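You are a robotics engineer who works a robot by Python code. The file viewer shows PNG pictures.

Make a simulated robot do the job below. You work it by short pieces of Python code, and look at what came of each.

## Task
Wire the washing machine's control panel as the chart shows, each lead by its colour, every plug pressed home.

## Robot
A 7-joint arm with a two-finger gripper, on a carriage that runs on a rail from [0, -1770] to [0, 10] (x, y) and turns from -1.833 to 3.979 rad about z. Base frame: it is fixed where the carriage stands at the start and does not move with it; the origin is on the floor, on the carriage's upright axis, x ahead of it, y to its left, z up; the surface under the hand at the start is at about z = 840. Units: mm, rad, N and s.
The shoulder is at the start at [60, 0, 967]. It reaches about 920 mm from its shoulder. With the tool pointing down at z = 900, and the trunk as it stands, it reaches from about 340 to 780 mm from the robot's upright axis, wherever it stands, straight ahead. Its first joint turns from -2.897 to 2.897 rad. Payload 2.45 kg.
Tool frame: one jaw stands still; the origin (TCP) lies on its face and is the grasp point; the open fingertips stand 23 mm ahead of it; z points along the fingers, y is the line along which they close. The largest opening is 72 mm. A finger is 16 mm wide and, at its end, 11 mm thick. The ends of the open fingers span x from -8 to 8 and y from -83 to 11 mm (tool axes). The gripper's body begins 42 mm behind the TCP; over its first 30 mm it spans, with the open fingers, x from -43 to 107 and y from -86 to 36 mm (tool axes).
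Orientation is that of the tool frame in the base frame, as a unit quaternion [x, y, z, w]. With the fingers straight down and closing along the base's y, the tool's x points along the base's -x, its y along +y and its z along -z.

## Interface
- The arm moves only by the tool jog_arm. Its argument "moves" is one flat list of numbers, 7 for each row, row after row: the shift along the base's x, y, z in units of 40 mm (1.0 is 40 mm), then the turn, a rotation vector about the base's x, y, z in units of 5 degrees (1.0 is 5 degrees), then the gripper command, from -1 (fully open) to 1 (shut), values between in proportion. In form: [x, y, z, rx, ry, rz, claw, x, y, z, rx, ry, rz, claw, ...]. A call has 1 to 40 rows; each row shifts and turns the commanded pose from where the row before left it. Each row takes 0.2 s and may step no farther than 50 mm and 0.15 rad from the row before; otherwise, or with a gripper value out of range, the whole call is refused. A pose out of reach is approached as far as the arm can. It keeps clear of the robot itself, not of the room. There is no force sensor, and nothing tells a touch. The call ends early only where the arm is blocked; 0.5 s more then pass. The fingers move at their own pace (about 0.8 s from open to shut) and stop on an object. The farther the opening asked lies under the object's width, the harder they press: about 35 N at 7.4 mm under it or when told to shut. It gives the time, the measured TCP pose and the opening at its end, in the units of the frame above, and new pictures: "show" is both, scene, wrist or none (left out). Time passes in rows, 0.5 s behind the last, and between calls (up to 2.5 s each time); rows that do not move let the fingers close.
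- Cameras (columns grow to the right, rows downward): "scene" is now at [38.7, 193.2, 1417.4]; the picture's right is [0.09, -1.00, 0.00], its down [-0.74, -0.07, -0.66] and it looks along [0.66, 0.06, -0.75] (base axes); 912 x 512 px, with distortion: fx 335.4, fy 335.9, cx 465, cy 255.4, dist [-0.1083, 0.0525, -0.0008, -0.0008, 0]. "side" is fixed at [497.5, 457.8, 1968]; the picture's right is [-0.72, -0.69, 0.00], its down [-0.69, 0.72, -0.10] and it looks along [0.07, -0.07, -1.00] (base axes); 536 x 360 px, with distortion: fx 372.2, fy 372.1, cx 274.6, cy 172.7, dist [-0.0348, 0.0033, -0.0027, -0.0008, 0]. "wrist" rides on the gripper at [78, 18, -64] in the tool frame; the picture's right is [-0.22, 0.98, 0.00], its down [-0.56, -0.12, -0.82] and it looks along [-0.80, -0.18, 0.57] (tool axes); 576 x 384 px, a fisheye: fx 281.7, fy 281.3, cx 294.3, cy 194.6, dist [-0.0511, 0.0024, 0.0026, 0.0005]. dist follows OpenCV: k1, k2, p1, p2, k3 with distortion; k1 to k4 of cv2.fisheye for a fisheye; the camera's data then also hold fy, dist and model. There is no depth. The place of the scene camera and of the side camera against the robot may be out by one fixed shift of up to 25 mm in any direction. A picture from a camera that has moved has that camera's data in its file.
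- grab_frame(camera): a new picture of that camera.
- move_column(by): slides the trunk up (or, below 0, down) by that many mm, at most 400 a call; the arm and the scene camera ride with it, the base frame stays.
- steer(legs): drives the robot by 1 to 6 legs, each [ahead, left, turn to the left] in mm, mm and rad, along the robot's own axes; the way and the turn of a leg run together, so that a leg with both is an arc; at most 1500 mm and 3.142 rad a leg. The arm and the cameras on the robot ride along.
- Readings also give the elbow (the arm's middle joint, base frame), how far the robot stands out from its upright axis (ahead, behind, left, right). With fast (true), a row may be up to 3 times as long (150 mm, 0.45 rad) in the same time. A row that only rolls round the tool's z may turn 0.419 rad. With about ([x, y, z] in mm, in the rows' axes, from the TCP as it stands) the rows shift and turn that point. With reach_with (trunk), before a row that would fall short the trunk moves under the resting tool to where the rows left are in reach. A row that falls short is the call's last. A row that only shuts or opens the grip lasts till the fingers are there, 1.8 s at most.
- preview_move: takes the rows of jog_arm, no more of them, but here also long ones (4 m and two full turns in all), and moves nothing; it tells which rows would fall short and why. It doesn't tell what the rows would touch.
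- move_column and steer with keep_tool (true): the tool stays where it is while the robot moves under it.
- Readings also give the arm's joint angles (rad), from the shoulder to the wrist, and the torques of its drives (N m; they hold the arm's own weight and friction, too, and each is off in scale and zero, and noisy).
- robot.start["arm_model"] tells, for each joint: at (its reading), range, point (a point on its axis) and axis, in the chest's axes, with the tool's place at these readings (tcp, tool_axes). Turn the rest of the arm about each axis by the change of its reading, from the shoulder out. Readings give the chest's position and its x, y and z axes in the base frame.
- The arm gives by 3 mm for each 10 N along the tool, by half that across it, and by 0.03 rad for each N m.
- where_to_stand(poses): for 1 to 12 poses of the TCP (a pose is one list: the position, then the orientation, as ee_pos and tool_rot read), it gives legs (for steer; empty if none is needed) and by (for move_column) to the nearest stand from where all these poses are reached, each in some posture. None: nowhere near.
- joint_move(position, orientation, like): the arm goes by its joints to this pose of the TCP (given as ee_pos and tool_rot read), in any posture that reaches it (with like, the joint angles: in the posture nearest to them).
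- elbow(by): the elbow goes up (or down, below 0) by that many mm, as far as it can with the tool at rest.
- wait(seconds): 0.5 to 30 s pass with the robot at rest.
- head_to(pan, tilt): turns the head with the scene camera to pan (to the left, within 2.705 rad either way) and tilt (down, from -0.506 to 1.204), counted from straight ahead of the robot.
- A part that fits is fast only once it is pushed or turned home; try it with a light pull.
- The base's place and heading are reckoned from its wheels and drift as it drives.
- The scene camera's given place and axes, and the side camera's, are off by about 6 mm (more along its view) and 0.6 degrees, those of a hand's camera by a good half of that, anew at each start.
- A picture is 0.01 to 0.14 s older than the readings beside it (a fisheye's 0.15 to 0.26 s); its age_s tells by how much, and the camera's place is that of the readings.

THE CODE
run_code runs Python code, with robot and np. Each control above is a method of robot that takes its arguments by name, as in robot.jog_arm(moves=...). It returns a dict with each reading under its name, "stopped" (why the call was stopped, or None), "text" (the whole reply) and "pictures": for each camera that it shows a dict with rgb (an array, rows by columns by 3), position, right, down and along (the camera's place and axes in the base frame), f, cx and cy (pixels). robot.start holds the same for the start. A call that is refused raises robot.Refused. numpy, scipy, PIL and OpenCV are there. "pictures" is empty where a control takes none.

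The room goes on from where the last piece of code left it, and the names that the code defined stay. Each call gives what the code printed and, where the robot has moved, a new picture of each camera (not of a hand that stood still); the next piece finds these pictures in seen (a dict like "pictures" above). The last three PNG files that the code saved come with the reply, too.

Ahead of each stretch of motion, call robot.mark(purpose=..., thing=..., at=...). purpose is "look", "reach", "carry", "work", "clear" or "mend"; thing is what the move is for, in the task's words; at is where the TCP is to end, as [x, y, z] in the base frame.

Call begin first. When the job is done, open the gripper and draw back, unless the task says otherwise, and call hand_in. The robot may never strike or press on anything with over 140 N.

Request:
begin()

```text
The code runs in /workdir/runs/start0.
t: 0.0
ee_pos: [457.7, -38.7, 1100.8]
tool_rot: [0.0, 1.0, 0.0, 0.0]
opening: 72.2
joint angles: [0.108, 0.115, 0.014, 1.833, -0.405, 1.414, -0.497]
joint torques: [0.54, -13.25, 0.32, -8.28, -0.05, 0.02, -0.03]
elbow: [147.3, -9.5, 1367.9]
trunk travel left (down, up): [-450.0, 140.0]
robot x, y, heading: [-3.4, -2.3, 0.0]
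stands out: [519.0, 228.0, 229.0, 1980.0]
chest position: [0.3, 0.3, 967.5]
chest axes: [[1.0, 0.0, 0.0], [0.0, 1.0, 0.0], [0.0, 0.0, 1.0]]
head pan, tilt: [0.087, 0.843]
at 0 s; pictures: scene, wrist, side
```

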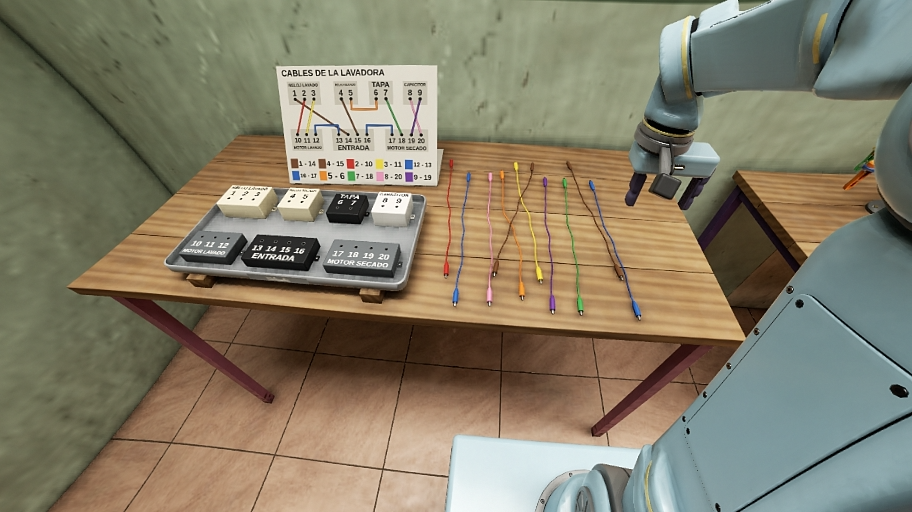

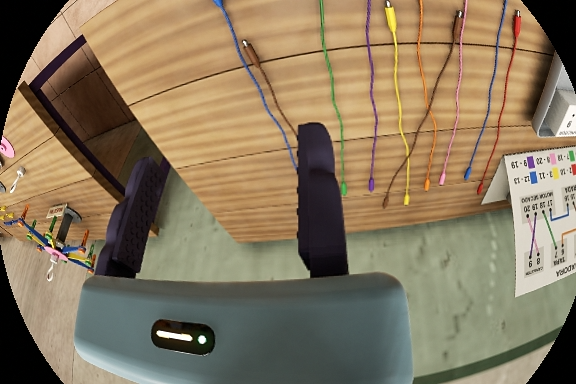

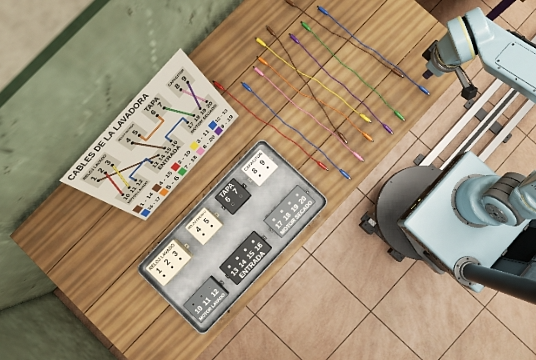

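```python
from PIL import Image
import cv2
S=robot.start
for k,v in S.items():
    if k!='pictures': print(k, v)
for k,p in S['pictures'].items():
    print(k,{a:(b if a!='rgb' else b.shape) for a,b in p.items()})
def crop(p,box,s,name):
    im=Image.fromarray(p['rgb'] if isinstance(p,dict) else p).crop(box)
    im=im.resize((int(im.width*s),int(im.height*s)),Image.BICUBIC); im.save(name)
P=S['pictures']
crop(P['scene'],(260,55,460,195),6,'a.png')
crop(P['scene'],(155,175,435,305),5,'b.png')
crop(P['scene'],(425,145,665,330),5,'c.png')
```

```text
stopped None
text t: 0.0
ee_pos: [457.7, -38.7, 1100.8]
tool_rot: [0.0, 1.0, 0.0, 0.0]
opening: 72.2
joint angles: [0.108, 0.115, 0.014, 1.833, -0.405, 1.414, -0.497]
joint torques: [0.54, -13.25, 0.32, -8.28, -0.05, 0.02, -0.03]
elbow: [147.3, -9.5, 1367.9]
trunk travel left (down, up): [-450.0, 140.0]
robot x, y, heading: [-3.4, -2.3, 0.0]
stands out: [519.0, 228.0, 229.0, 1980.0]
chest position: [0.3, 0.3, 967.5]
chest axes: [[1.0, 0.0, 0.0], [0.0, 1.0, 0.0], [0.0, 0.0, 1.0]]
head pan, tilt: [0.087, 0.843]
t 0.0
ee_pos [457.7, -38.7, 1100.8]
tool_rot [0.0, 1.0, 0.0, 0.0]
opening 72.2
joint angles [0.108, 0.115, 0.014, 1.833, -0.405, 1.414, -0.497]
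joint torques [0.54, -13.25, 0.32, -8.28, -0.05, 0.02, -0.03]
elbow [147.3, -9.5, 1367.9]
trunk travel left (down, up) [-450.0, 140.0]
robot x, y, heading [-3.4, -2.3, 0.0]
stands out [519.0, 228.0, 229.0, 1980.0]
chest position [0.3, 0.3, 967.5]
chest axes [[1.0, 0.0, 0.0], [0.0, 1.0, 0.0], [0.0, 0.0, 1.0]]
head pan, tilt [0.087, 0.843]
arm_model {'at': [0.10804, 0.11432, 0.01344, 1.83242, -0.40527, 1.41389, -0.49794], 'range': [[-2.86234, 2.86234], [-1.46608, 2.05949], [-2.56563, 2.56563], [0.03491, 2.56563], [-2.86234, 2.86234], [-2.86234, 2.86234], [-3.00197, 3.00197]], 'point': [[60.0, 0.0, -168.4], [60.0, 0.0, 0.0], [73.8, -1.5, 121.0], [143.9, -8.6, 398.9], [253.9, -19.0, 396.4], [458.0, -38.3, 315.4], [458.0, -38.3, 245.4]], 'axis': [[0.0, 0.0, -1.0], [0.1079, 0.9942, 0.0], [0.1134, -0.0123, 0.9935], [0.0947, 0.9955, 0.0015], [0.926, -0.0875, -0.3672], [0.4137, 0.7608, -0.5], [0.0001, 0.0001, -1.0]], 'slides': [False, False, False, False, False, False, False], 'tcp': [458.0, -38.3, 133.8], 'tool_axes': [[-1.0, 0.0001, -0.0001], [0.0001, 1.0, 0.0001], [0.0001, 0.0001, -1.0]]}
scene {'position': array([  38.7,  193.2, 1417.4]), 'right': array([ 0.0879, -0.9961,  0.    ]), 'down': array([-0.7441, -0.0656, -0.6648]), 'along': array([ 0.6622,  0.0584, -0.747 ]), 'f': 335.4, 'cx': 465.0, 'cy': 255.4, 'fy': 335.9, 'dist': array([-0.1083,  0.0525, -0.0008, -0.0008,  0.    ]), 'model': 'radial', 'age_s': 0.024, 'rgb': (512, 912, 3)}
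wrist {'position': array([ 380.4,  -20.3, 1165.7]), 'right': array([0.2168, 0.9762, 0.001 ]), 'down': array([ 0.5609, -0.1254,  0.8183]), 'along': array([ 0.799 , -0.1768, -0.5747]), 'f': 281.7, 'cx': 294.3, 'cy': 194.6, 'fy': 281.3, 'dist': array([-0.0511,  0.0024,  0.0026,  0.0005]), 'model': 'fisheye', 'age_s': 0.212, 'rgb': (384, 576, 3)}
side {'position': array([ 497.5,  457.8, 1968. ]), 'right': array([-0.7241, -0.6897,  0.    ]), 'down': array([-0.6864,  0.7207, -0.0973]), 'along': array([ 0.0671, -0.0704, -0.9953]), 'f': 372.2, 'cx': 274.6, 'cy': 172.7, 'fy': 372.1, 'dist': array([-0.0348,  0.0033, -0.0027, -0.0008,  0.    ]), 'model': 'radial', 'age_s': 0.084, 'rgb': (360, 536, 3)}
at 0 s; pictures: a.png, b.png, c.png
```

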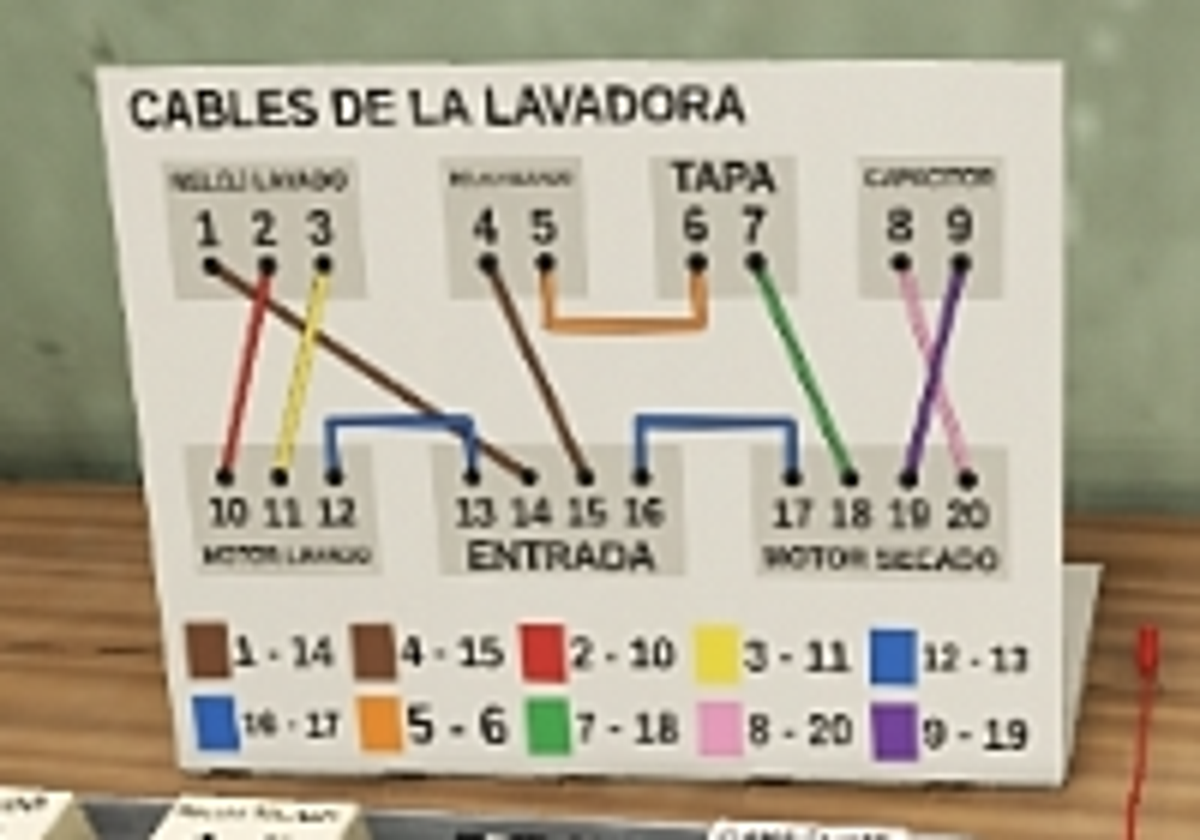

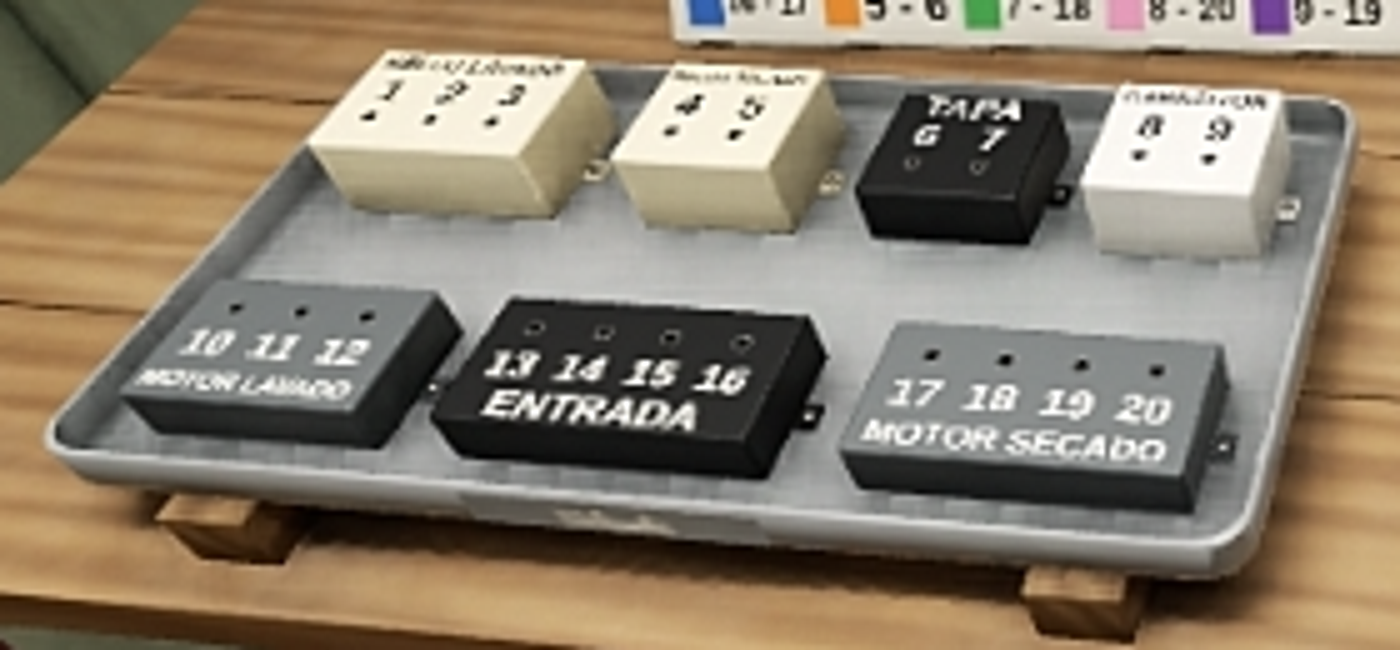

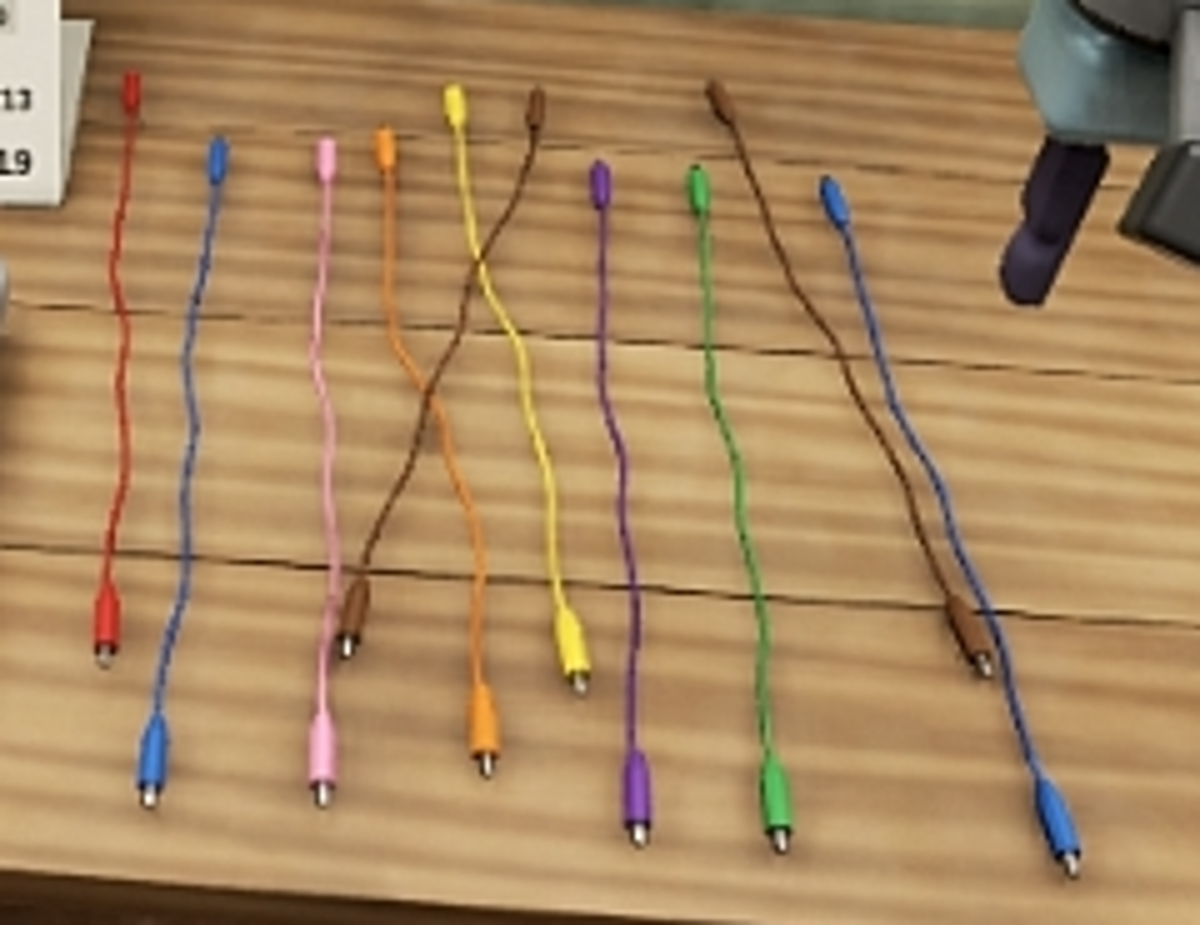

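```python
from scipy.spatial.transform import Rotation as Rot
from scipy.optimize import least_squares
np.set_printoptions(precision=2,suppress=True,linewidth=160)
def Kof(p): return np.array([[p['f'],0,p['cx']],[0,p['fy'],p['cy']],[0,0,1.]])
def Rof(p):
    M=np.array([p['right'],p['down'],p['along']],float).T
    u,s,vt=np.linalg.svd(M); return u@vt
def ray(p,uv):
    uv=np.array(uv,float).reshape(-1,1,2)
    if p['model']=='fisheye': n=cv2.fisheye.undistortPoints(uv,Kof(p),np.array(p['dist'],float))
    else: n=cv2.undistortPointsIter(uv,Kof(p),np.array(p['dist'],float),None,None,(cv2.TERM_CRITERIA_COUNT,50,1e-9))
    n=n.reshape(-1,2); d=np.c_[n,np.ones(len(n))]@Rof(p).T
    return d/np.linalg.norm(d,axis=1)[:,None]
def proj(p,X):
    X=np.array(X,float).reshape(-1,3); c=(X-p['position'])@Rof(p)
    if p['model']=='fisheye':
        r=np.hypot(c[:,0],c[:,1]); th=np.arctan2(r,c[:,2]); k=p['dist']
        td=th*(1+k[0]*th**2+k[1]*th**4+k[2]*th**6+k[3]*th**8); s=td/np.maximum(r,1e-9)
        return np.c_[p['f']*s*c[:,0]+p['cx'],p['fy']*s*c[:,1]+p['cy']]
    return cv2.projectPoints(c,np.zeros(3),np.zeros(3),Kof(p),np.array(p['dist'],float))[0].reshape(-1,2)
def onz(p,uv,z):
    d=ray(p,uv); t=(z-p['position'][2])/d[:,2]; return p['position']+d*t[:,None]
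def tri(obs):
    A=np.zeros((3,3));b=np.zeros(3)
    for p,uv in obs:
        d=ray(p,uv)[0]; M=np.eye(3)-np.outer(d,d); A+=M; b+=M@p['position']
    X=np.linalg.solve(A,b)
    return X,[float(np.linalg.norm(np.cross(X-p['position'],ray(p,uv)[0]))) for p,uv in obs]
def avg(cam,n=6):
    L=[robot.grab_frame(camera=cam)['pictures'][cam] for i in range(n)]
    p=dict(L[-1]); p['rgb']=np.mean([l['rgb'].astype(float) for l in L],0).round().astype(np.uint8); return p
sc0=avg('scene'); sd0=avg('side'); wr0=avg('wrist')
print(sc0['position'],sd0['position'],wr0['position'])
crop(sd0,(130,130,340,340),5,'a.png')
crop(sd0,(200,0,440,190),5,'b.png')
crop(wr0,(200,0,576,230),3.5,'c.png')
```

```text
[  38.7  193.2 1417.4] [ 497.5  457.8 1968. ] [ 380.4  -20.3 1165.7]
at 0 s; pictures: a.png, b.png, c.png
```

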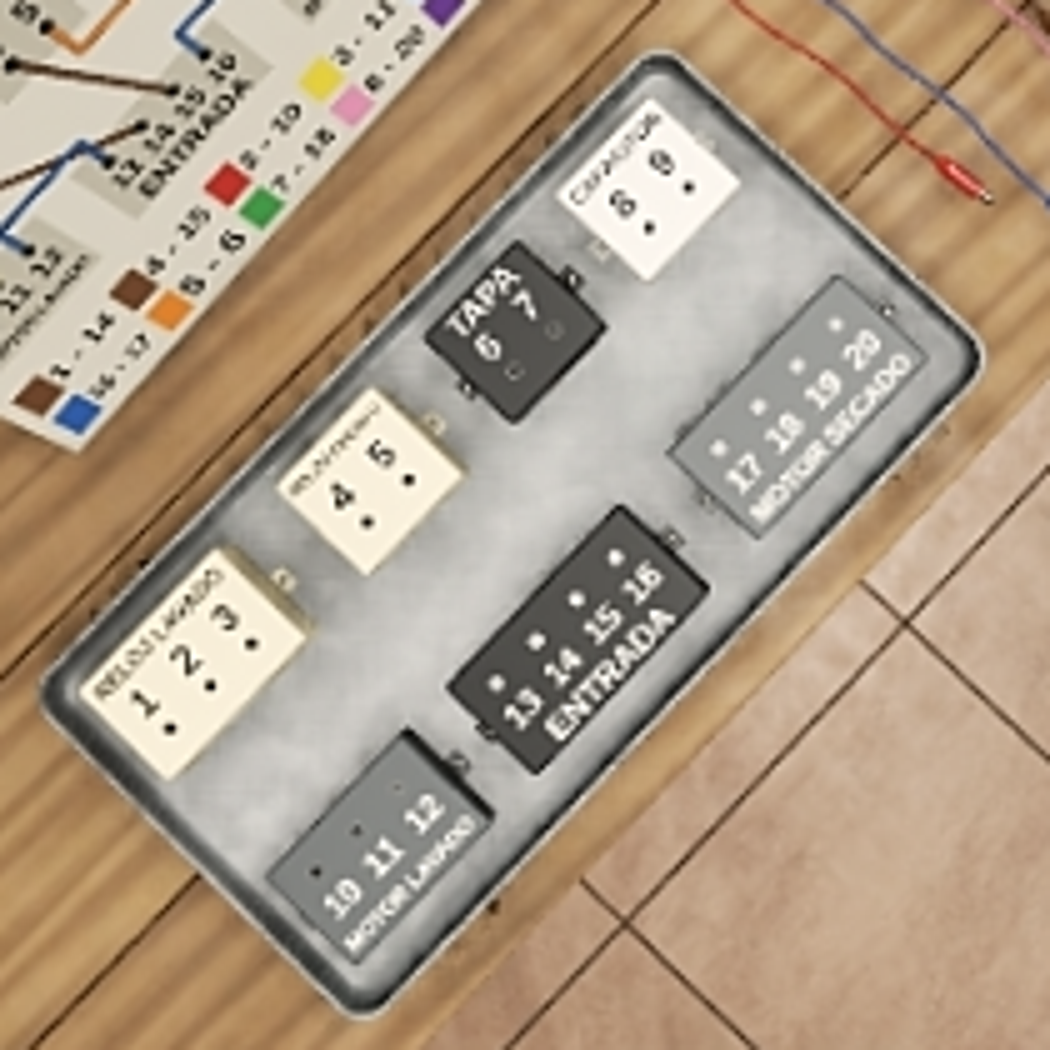

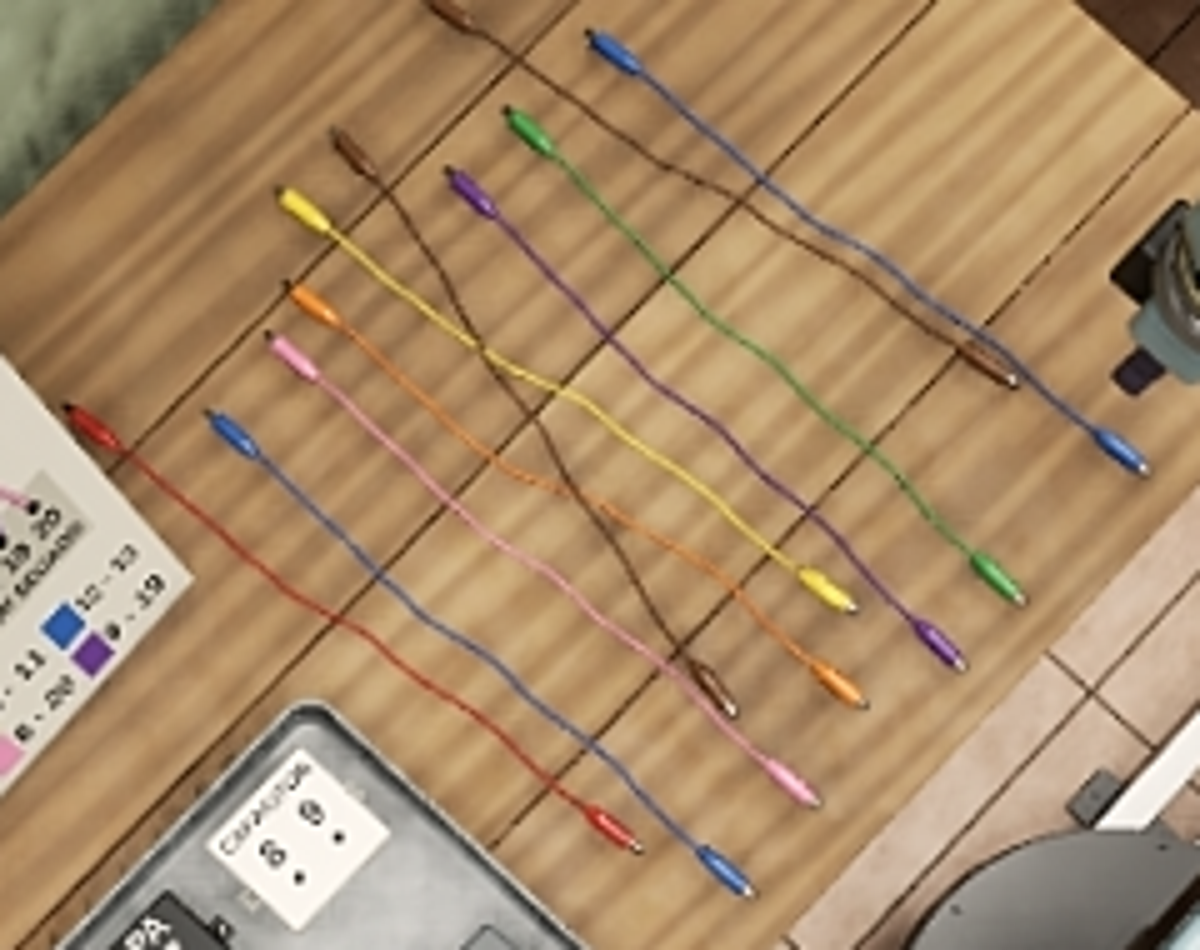

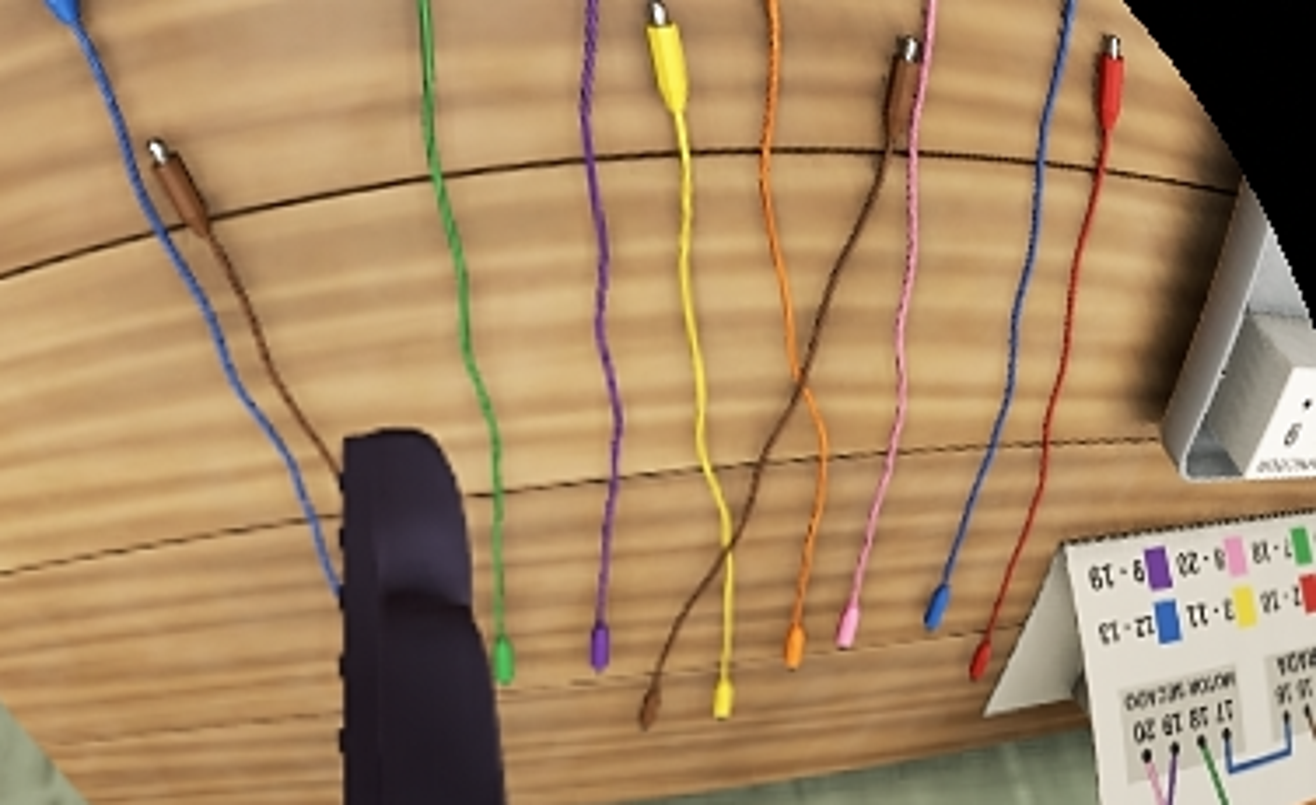

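```python
def un(pt,box,s): return np.array([box[0]+(pt[0]+.5)/s-.5, box[1]+(pt[1]+.5)/s-.5])
hs={1:(370,117),2:(430,120),3:(492,122),4:(671,132),5:(736,135),6:(911,163),7:(978,166),8:(1139,155),9:(1209,159),
10:(236,308),11:(301,312),12:(366,317),13:(535,328),14:(603,333),15:(672,338),16:(742,342),17:(932,355),18:(1006,360),19:(1082,365),20:(1157,371)}
hd={1:(169,729),2:(210,685),3:(251,643),4:(367,522),5:(409,480),6:(514,371),7:(555,329),8:(649,228),9:(688,187),
10:(317,872),11:(357,830),12:(398,787),13:(497,682),14:(537,640),15:(577,599),16:(616,557),17:(719,448),18:(758,407),19:(797,365),20:(836,324)}
HS={k:un(v,(155,175),5) for k,v in hs.items()}; HD={k:un(v,(130,130),5) for k,v in hd.items()}
for k in HS: print(k,*tri([(sc0,HS[k]),(sd0,HD[k])]))
# near plug tips
ns=dict(red=(105,660),blueA=(149,802),pink=(322,802),brownA=(346,654),orange=(487,772),yellow=(581,690),purple=(640,843),green=(781,849),brownB=(986,674),blueB=(1073,873))
nd=dict(red=(641,850),blueA=(754,894),pink=(820,804),brownA=(735,715),orange=(868,707),yellow=(857,610),purple=(965,667),green=(1025,602),brownB=(1017,383),blueB=(1148,472))
nw=dict(red=(1113,37),brownA=(910,38),yellow=(657,3),brownB=(155,142))
for k in ns:
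    o=[(sc0,un(ns[k],(425,145),5)),(sd0,un(nd[k],(200,0),5))]
    print(k,*tri(o), onz(sc0,o[0][1],846), onz(sd0,o[1][1],846))
    if k in nw: w=(wr0,un(nw[k],(200,0),3.5)); print('   ',tri([o[0],w]),tri([o[1],w]),onz(wr0,w[1],846))
fd=dict(red=(66,406),blueA=(207,412),pink=(268,333),orange=(286,284),yellow=(277,188),brownA=(333,129),purple=(447,170),green=(505,108),blueB=(587,33))
for k in fd: print(k,onz(sd0,un(fd[k],(200,0),5),846))
```

```text
1 [590.31 797.63 943.21] [1.8594730125119117, 1.8594730125123586]
2 [590.48 765.86 943.25] [2.461458861979102, 2.461458861979311]
3 [590.4  733.98 943.81] [2.192456239914235, 2.192456239914304]
4 [590.61 644.06 942.84] [2.4322860390945977, 2.432286039094582]
5 [590.03 611.72 943.35] [2.315443174716931, 2.3154431747169326]
6 [590.83 530.74 931.36] [2.936066757661958, 2.936066757661994]
7 [590.47 498.41 932.01] [3.128261610033559, 3.1282616100335385]
8 [590.97 421.89 942.79] [2.8973142419379037, 2.8973142419379934]
9 [591.27 390.45 942.32] [2.8326990678300366, 2.832699067829971]
10 [478.25 801.28 928.26] [2.390295745180737, 2.3902957451807185]
11 [478.28 769.92 928.49] [2.4519013196542176, 2.451901319654091]
12 [477.99 738.09 928.65] [2.9234489772141483, 2.923448977214245]
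13 [478.63 659.74 927.98] [2.707288646537197, 2.7072886465370325]
14 [478.56 628.26 927.85] [2.8666668745800847, 2.8666668745799884]
15 [478.26 596.88 927.86] [2.7676212513505076, 2.7676212513506315]
16 [478.62 565.54 927.91] [2.8621732145110577, 2.8621732145111403]
17 [478.96 482.92 927.24] [2.83765925684036, 2.8376592568403574]
18 [479.  451.5 927.1] [2.7860517301854304, 2.7860517301854255]
19 [479.35 419.65 926.75] [2.858435879608312, 2.858435879608262]
20 [479.21 388.25 926.42] [3.135828098958154, 3.1358280989582115]
red [462.38 267.78 871.5 ] [3.1906758477674684, 3.1906758477674986] [[480.56 274.26 846.  ]] [[462.73 260.27 846.  ]]
    (array([474.82, 271.54, 845.76]), [5.242396597040396, 5.242396597040409]) (array([465.64, 260.71, 853.  ]), [2.811579144560555, 2.8115791445605804]) [[470.33 266.24 846.  ]]
blueA [395.62 241.44 870.88] [4.014949742221663, 4.014949742221708] [[409.92 247.44 846.  ]] [[394.75 232.64 846.  ]]
pink [403.36 174.32 867.99] [4.314274922535796, 4.31427492253581] [[415.99 177.77 846.  ]] [[402.68 164.3  846.  ]]
brownA [477.03 168.54 867.81] [3.0603036270851556, 3.060303627085086] [[492.98 170.57 846.  ]] [[477.42 159.69 846.  ]]
    (array([488.  , 168.43, 846.29]), [4.340717634712557, 4.340717634712396]) (array([479.61, 161.  , 854.24]), [2.220817715981831, 2.2208177159818585]) [[484.4  165.05 846.  ]]
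orange [422.36 110.37 868.09] [3.60210689189511, 3.6021068918950663] [[436.25 110.7  846.  ]] [[421.57  99.63 846.  ]]
yellow [467.11  70.47 866.97] [3.454278841487377, 3.4542788414873944] [[481.94  69.39 846.  ]] [[467.06  59.41 846.  ]]
    (array([474.67,  68.57, 851.2 ]), [3.41476233508463, 3.4147623350848315]) (array([468.4 ,  63.94, 860.28]), [1.0801759758978602, 1.0801759758979015]) [[473.56  67.42 846.  ]]
purple [396.1   50.88 864.93] [3.8502489773897577, 3.850248977389804] [[406.89  50.04 846.  ]] [[394.85  39.77 846.  ]]
green [396.6   -3.78 866.14] [3.8035400538222017, 3.8035400538222395] [[408.35  -6.83 846.  ]] [[394.97 -16.41 846.  ]]
brownB [ 491.26 -104.57  864.45] [3.126335351552414, 3.1263353515524033] [[ 505.23 -110.85  846.  ]] [[ 491.08 -117.54  846.  ]]
    (array([ 491.47, -102.63,  862.5 ]), [0.6313599565210315, 0.6313599565210403]) (array([ 490.08, -103.29,  869.47]), [2.2791832079137015, 2.2791832079134795]) [[ 497.19 -107.7   846.  ]]
blueB [ 395.55 -119.28  862.83] [3.2295769183370227, 3.229576918336988] [[ 405.51 -124.96  846.  ]] [[ 393.73 -131.77  846.  ]]
red [[910.   303.15 846.  ]]
blueA [[843.76 245.49 846.  ]]
pink [[851.59 182.76 846.  ]]
orange [[865.5 152.1 846. ]]
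yellow [[913.22 110.67 846.  ]]
brownA [[914.69  58.1  846.  ]]
purple [[843.88  28.13 846.  ]]
green [[845.58 -27.24 846.  ]]
blueB [[ 842.24 -100.17  846.  ]]
at 0 s; pictures: none, as the robot has not moved
```

```python
def toolR(zdir,xdir):
    z=np.array(zdir,float); z/=np.linalg.norm(z); x=np.array(xdir,float); x-=z*(x@z); x/=np.linalg.norm(x)
    return np.c_[x,np.cross(z,x),z]
def quat(R): return [float(v) for v in Rot.from_matrix(R).as_quat()]
def tiltR(az,tilt,camup=True):
    # tool z leans by tilt from straight down toward azimuth az
    h=np.array([np.cos(az),np.sin(az),0]); z=h*np.sin(tilt)+np.array([0,0,-np.cos(tilt)])
    up=h*np.cos(tilt)+np.array([0,0,np.sin(tilt)])
    return toolR(z,up if camup else -up)
for name,pt in dict(s1=(590,792,945),s10=(478,796,930),s4=(590,640,945),s9=(590,385,945)).items():
    az=np.arctan2(pt[1],pt[0])
    for tl in (0,35,50,65,80):
        r=robot.where_to_stand(poses=[list(pt)+quat(tiltR(az,np.radians(tl)))])
        print(name,tl,r['text'])
crop(sc0,(600,60,760,230),6,'a.png')
crop(sd0,(380,0,536,200),5,'b.png')
```

```text
s1 0 legs: None
by: None
s1 35 legs: None
by: None
s1 50 legs: None
by: None
s1 65 legs: None
by: None
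s1 80 legs: None
by: None
s10 0 legs: None
by: None
s10 35 legs: None
by: None
s10 50 legs: None
by: None
s10 65 legs: None
by: None
s10 80 legs: [[0.0, 0.0, 1.047]]
by: 0.0
s4 0 legs: None
by: None
s4 35 legs: None
by: None
s4 50 legs: []
by: 100.0
s4 65 legs: []
by: 0.0
s4 80 legs: []
by: 0.0
s9 0 legs: []
by: 100.0
s9 35 legs: []
by: 0.0
s9 50 legs: []
by: 0.0
s9 65 legs: []
by: 0.0
s9 80 legs: []
by: 0.0
at 0 s; pictures: scene, wrist, side, a.png, b.png
```

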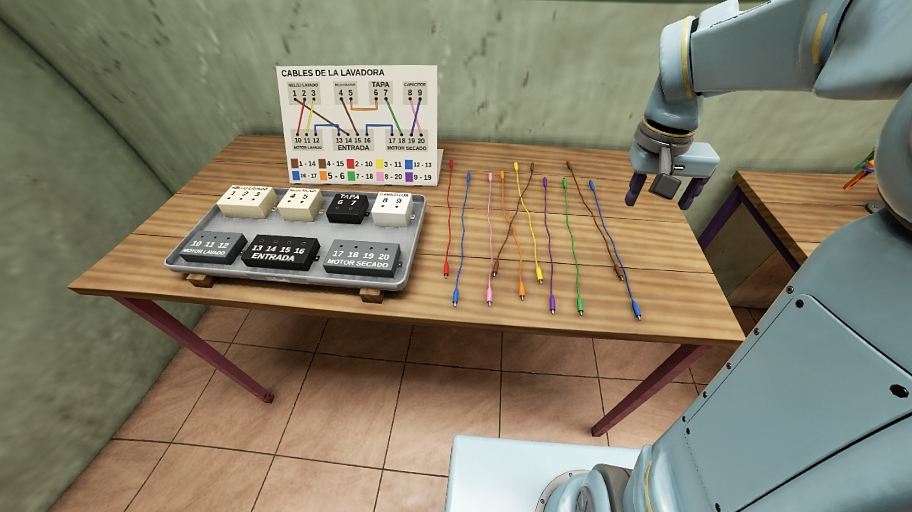

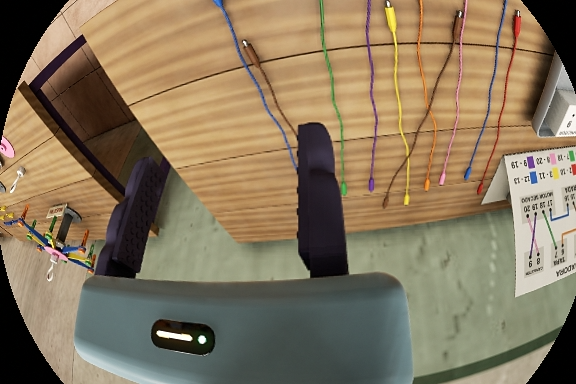

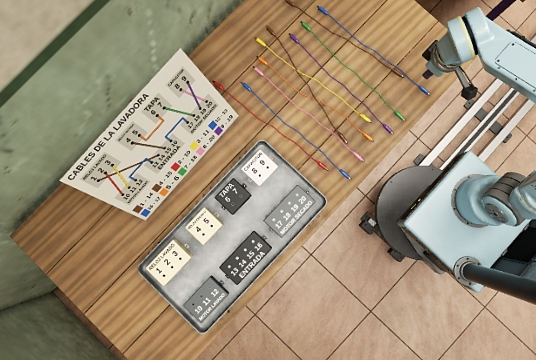

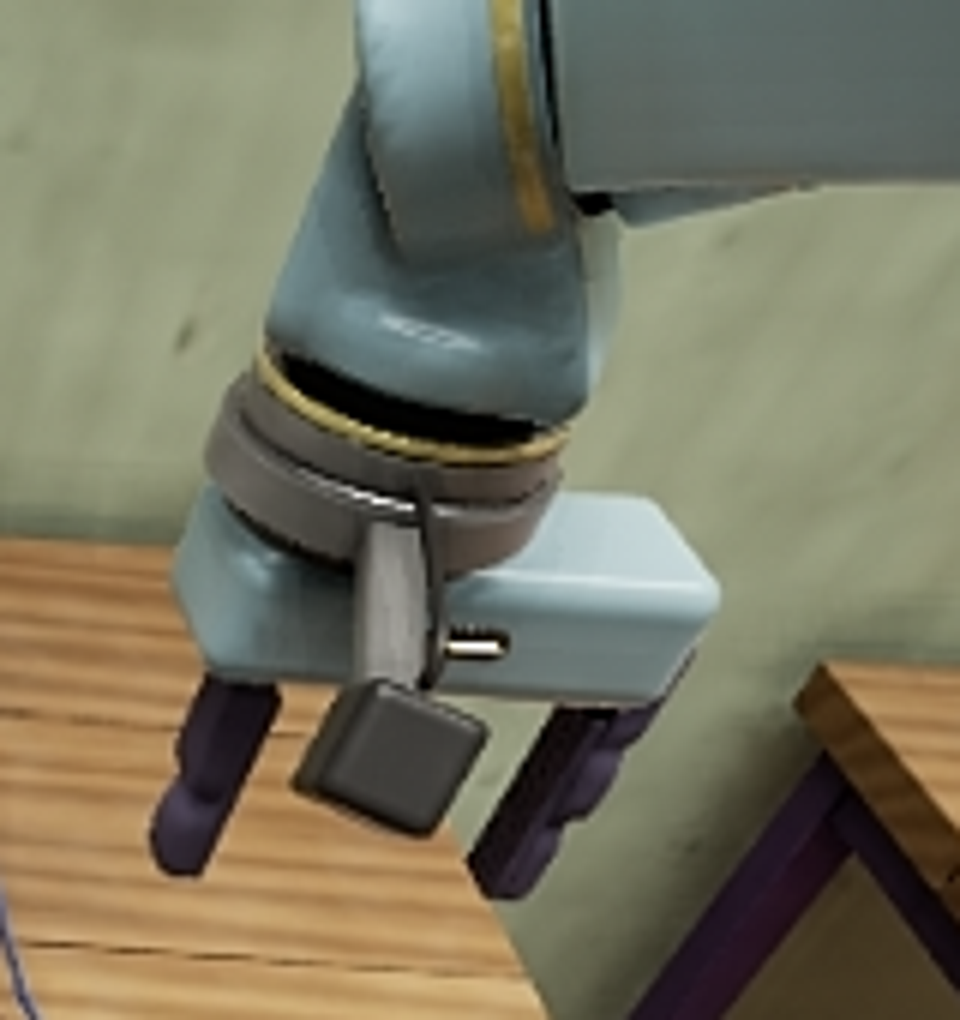

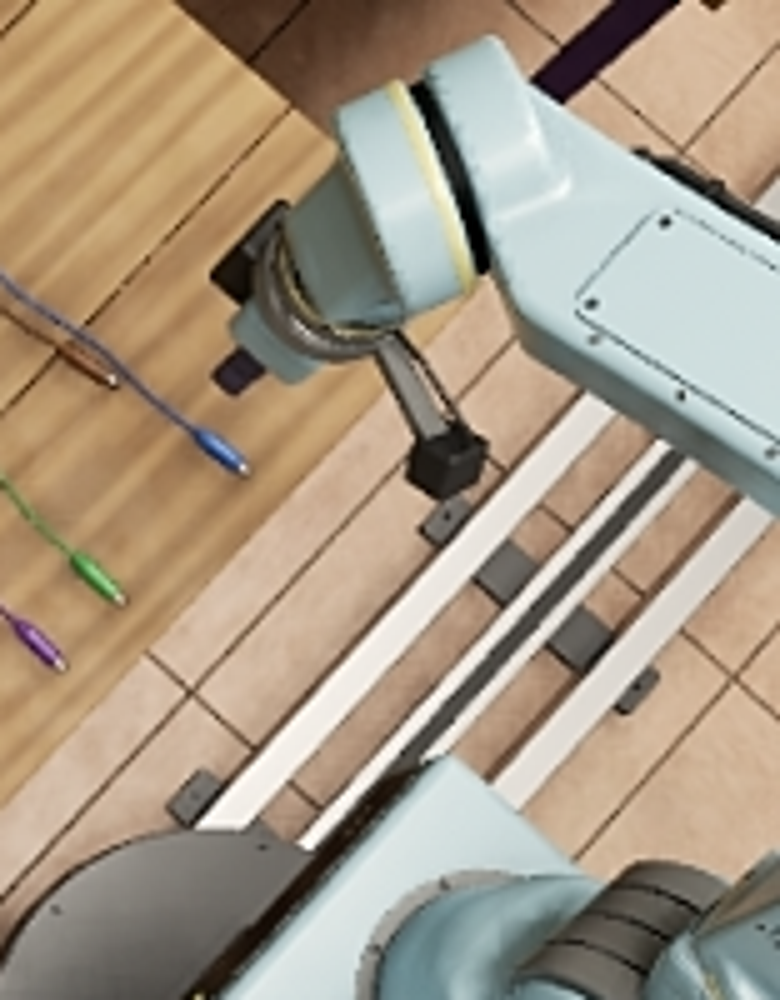

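```python
AM=S['arm_model']; Q0=np.array(AM['at']); AX=np.array(AM['axis'],float); AX/=np.linalg.norm(AX,axis=1)[:,None]; PT=np.array(AM['point'],float); RNG=np.array(AM['range'])
def fk(q,full=False):
    R=np.eye(3);t=np.zeros(3);pts=[];axs=[]
    for i in range(7):
        pts.append(R@PT[i]+t);axs.append(R@AX[i])
        Ri=Rot.from_rotvec(AX[i]*(q[i]-Q0[i])).as_matrix()
        t=t+R@(PT[i]-Ri@PT[i]);R=R@Ri
    p=R@np.array(AM['tcp'])+t; Rt=R@np.array(AM['tool_axes']).T
    return (p,Rt,np.array(pts),np.array(axs)) if full else (p,Rt)
for q4 in (0.035,0.1,0.21,0.3,0.4,0.5):
    q=Q0.copy();q[3]=q4; p,R,pts,_=fk(q,True); print(q4,np.linalg.norm(pts[5]-pts[1]))
az=0.92
for beta in (10,15,20,30):
    lo,hi=850,1000
    for it in range(7):
        m=(lo+hi)/2
        r=robot.where_to_stand(poses=[[m*np.cos(az),m*np.sin(az),945]+quat(tiltR(az,np.radians(90-beta)))])
        if r['legs'] is None: hi=m
        else: lo=m; best=r['text']
    print(beta,lo,lo-60-181.6*np.cos(np.radians(beta)),best)
r=robot.preview_move(moves=[10,0.97,-3,0,-16,0,-1]); print(r['text'])
```

```text
0.035 731.2683897099655
0.1 732.9605419652319
0.21 734.0818839875323
0.3 733.3683143603296
0.4 730.855655821407
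0.5 726.5390889670352
10 935.546875 696.705787052983 legs: [[0.0, 0.0, 1.047]]
by: 0.0
15 930.859375 695.4472449459051 legs: [[0.0, 0.0, 1.047]]
by: 0.0
20 926.171875 695.5236950652791 legs: [[0.0, 0.0, 1.047]]
by: 0.0
30 913.28125 696.011036672746 legs: [[0.0, 0.0, 1.047]]
by: 100.0
every row is in reach
at 0 s; pictures: scene, wrist, side
```

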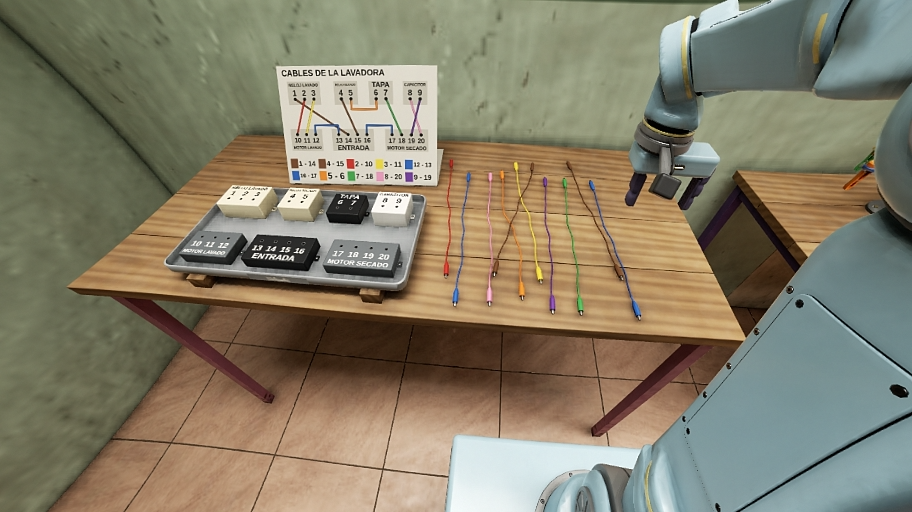

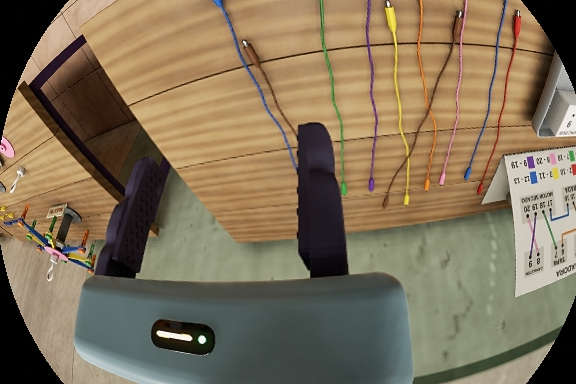

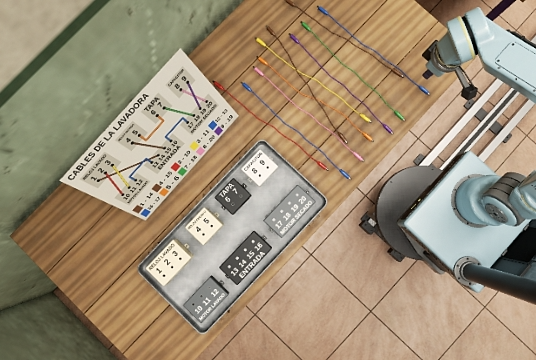

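```python
def rowto(p0,R0,p1,R1,g):
    return list((np.array(p1)-p0)/40)+list(Rot.from_matrix(R1@R0.T).as_rotvec(degrees=True)/5)+[g]
p0=np.array(S['ee_pos']);R0=Rot.from_quat(S['tool_rot']).as_matrix()
for beta in (12,30):
  for d in (700,715,722,726,730,733,740):
    m=60+d+181.6*np.cos(np.radians(beta)); z=967+0-181.6*np.sin(np.radians(beta))
    r=robot.preview_move(moves=rowto(p0,R0,[m,0,z],tiltR(0,np.radians(90-beta),False),-1))
    print(beta,d,r['text'])
```

```text
12 700 every row is in reach
12 715 every row is in reach
12 722 every row is in reach
12 726 every row is in reach
12 730 every row is in reach
12 733 every row is in reach
12 740 would fall short: row 1 (row 1: the arm is stretched; short by 8.0 mm and 0.017 rad; no clear posture reaches the last pose from here; with reach_with the robot looks for a place from which the rows are in reach)
30 700 every row is in reach
30 715 every row is in reach
30 722 every row is in reach
30 726 every row is in reach
30 730 every row is in reach
30 733 every row is in reach
30 740 would fall short: row 1 (row 1: the arm is stretched; short by 9.0 mm and 0.017 rad; no clear posture reaches the last pose from here; with reach_with the robot looks for a place from which the rows are in reach)
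at 0 s; pictures: scene, wrist, side
```

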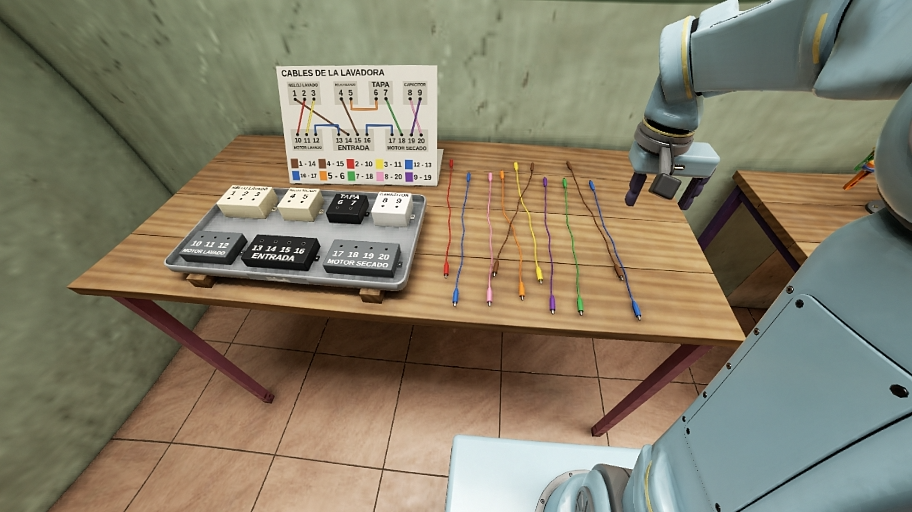

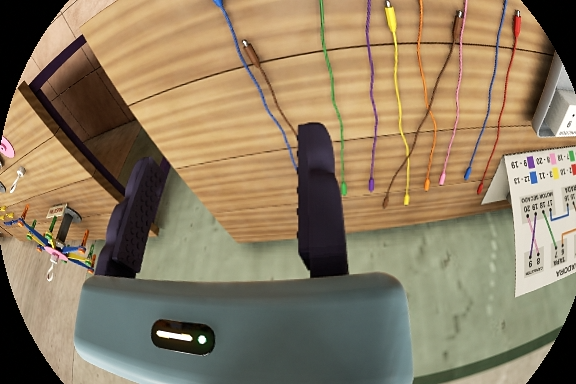

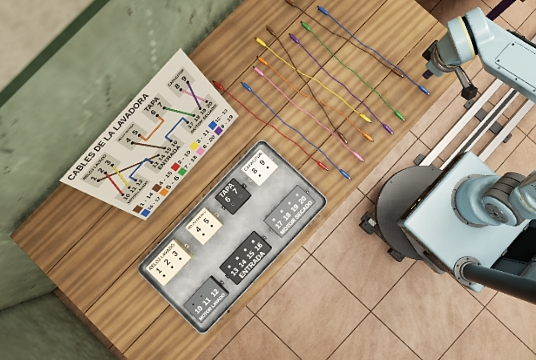

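```python
robot.mark(purpose="reach",thing="control panel",at=[315,345,1100])
r=robot.steer(legs=[[0,12,0],[0,0,0.88]]); print(r['text'])
r=robot.head_to(pan=-0.35,tilt=0.70); print(r['text'])
ST=r
```

```text
t: 3.1
ee_pos: [323.9, 334.2, 1100.1]
tool_rot: [-0.423, 0.906, 0.0, 0.0]
opening: 72.2
joint angles: [0.108, 0.115, 0.014, 1.833, -0.405, 1.414, -0.497]
joint torques: [0.58, -13.43, 0.15, -8.57, -0.03, 0.01, -0.05]
elbow: [98.8, 114.0, 1363.1]
trunk travel left (down, up): [-450.0, 140.0]
robot x, y, heading: [-0.5, 10.2, 0.874]
stands out: [519.0, 1602.0, 230.0, 1369.0]
chest position: [-0.4, 8.1, 968.0]
chest axes: [[0.642, 0.7667, 0.0], [-0.7667, 0.642, 0.0], [0.0, 0.0, 1.0]]
head pan, tilt: [0.087, 0.843]
t: 4.4
ee_pos: [323.8, 334.2, 1100.1]
tool_rot: [-0.423, 0.906, 0.0, 0.0]
opening: 72.2
joint angles: [0.108, 0.115, 0.014, 1.833, -0.405, 1.414, -0.497]
joint torques: [0.98, -14.03, -0.05, -8.62, -0.1, 0.06, -0.05]
elbow: [98.8, 114.0, 1363.1]
trunk travel left (down, up): [-450.0, 140.0]
robot x, y, heading: [-0.5, 10.2, 0.874]
stands out: [519.0, 1602.0, 230.0, 1369.0]
chest position: [-0.4, 8.1, 968.0]
chest axes: [[0.6418, 0.7669, 0.0], [-0.7669, 0.6418, 0.0], [0.0, 0.0, 1.0]]
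head pan, tilt: [-0.351, 0.698]
at 4 s; pictures: scene, wrist, side
```

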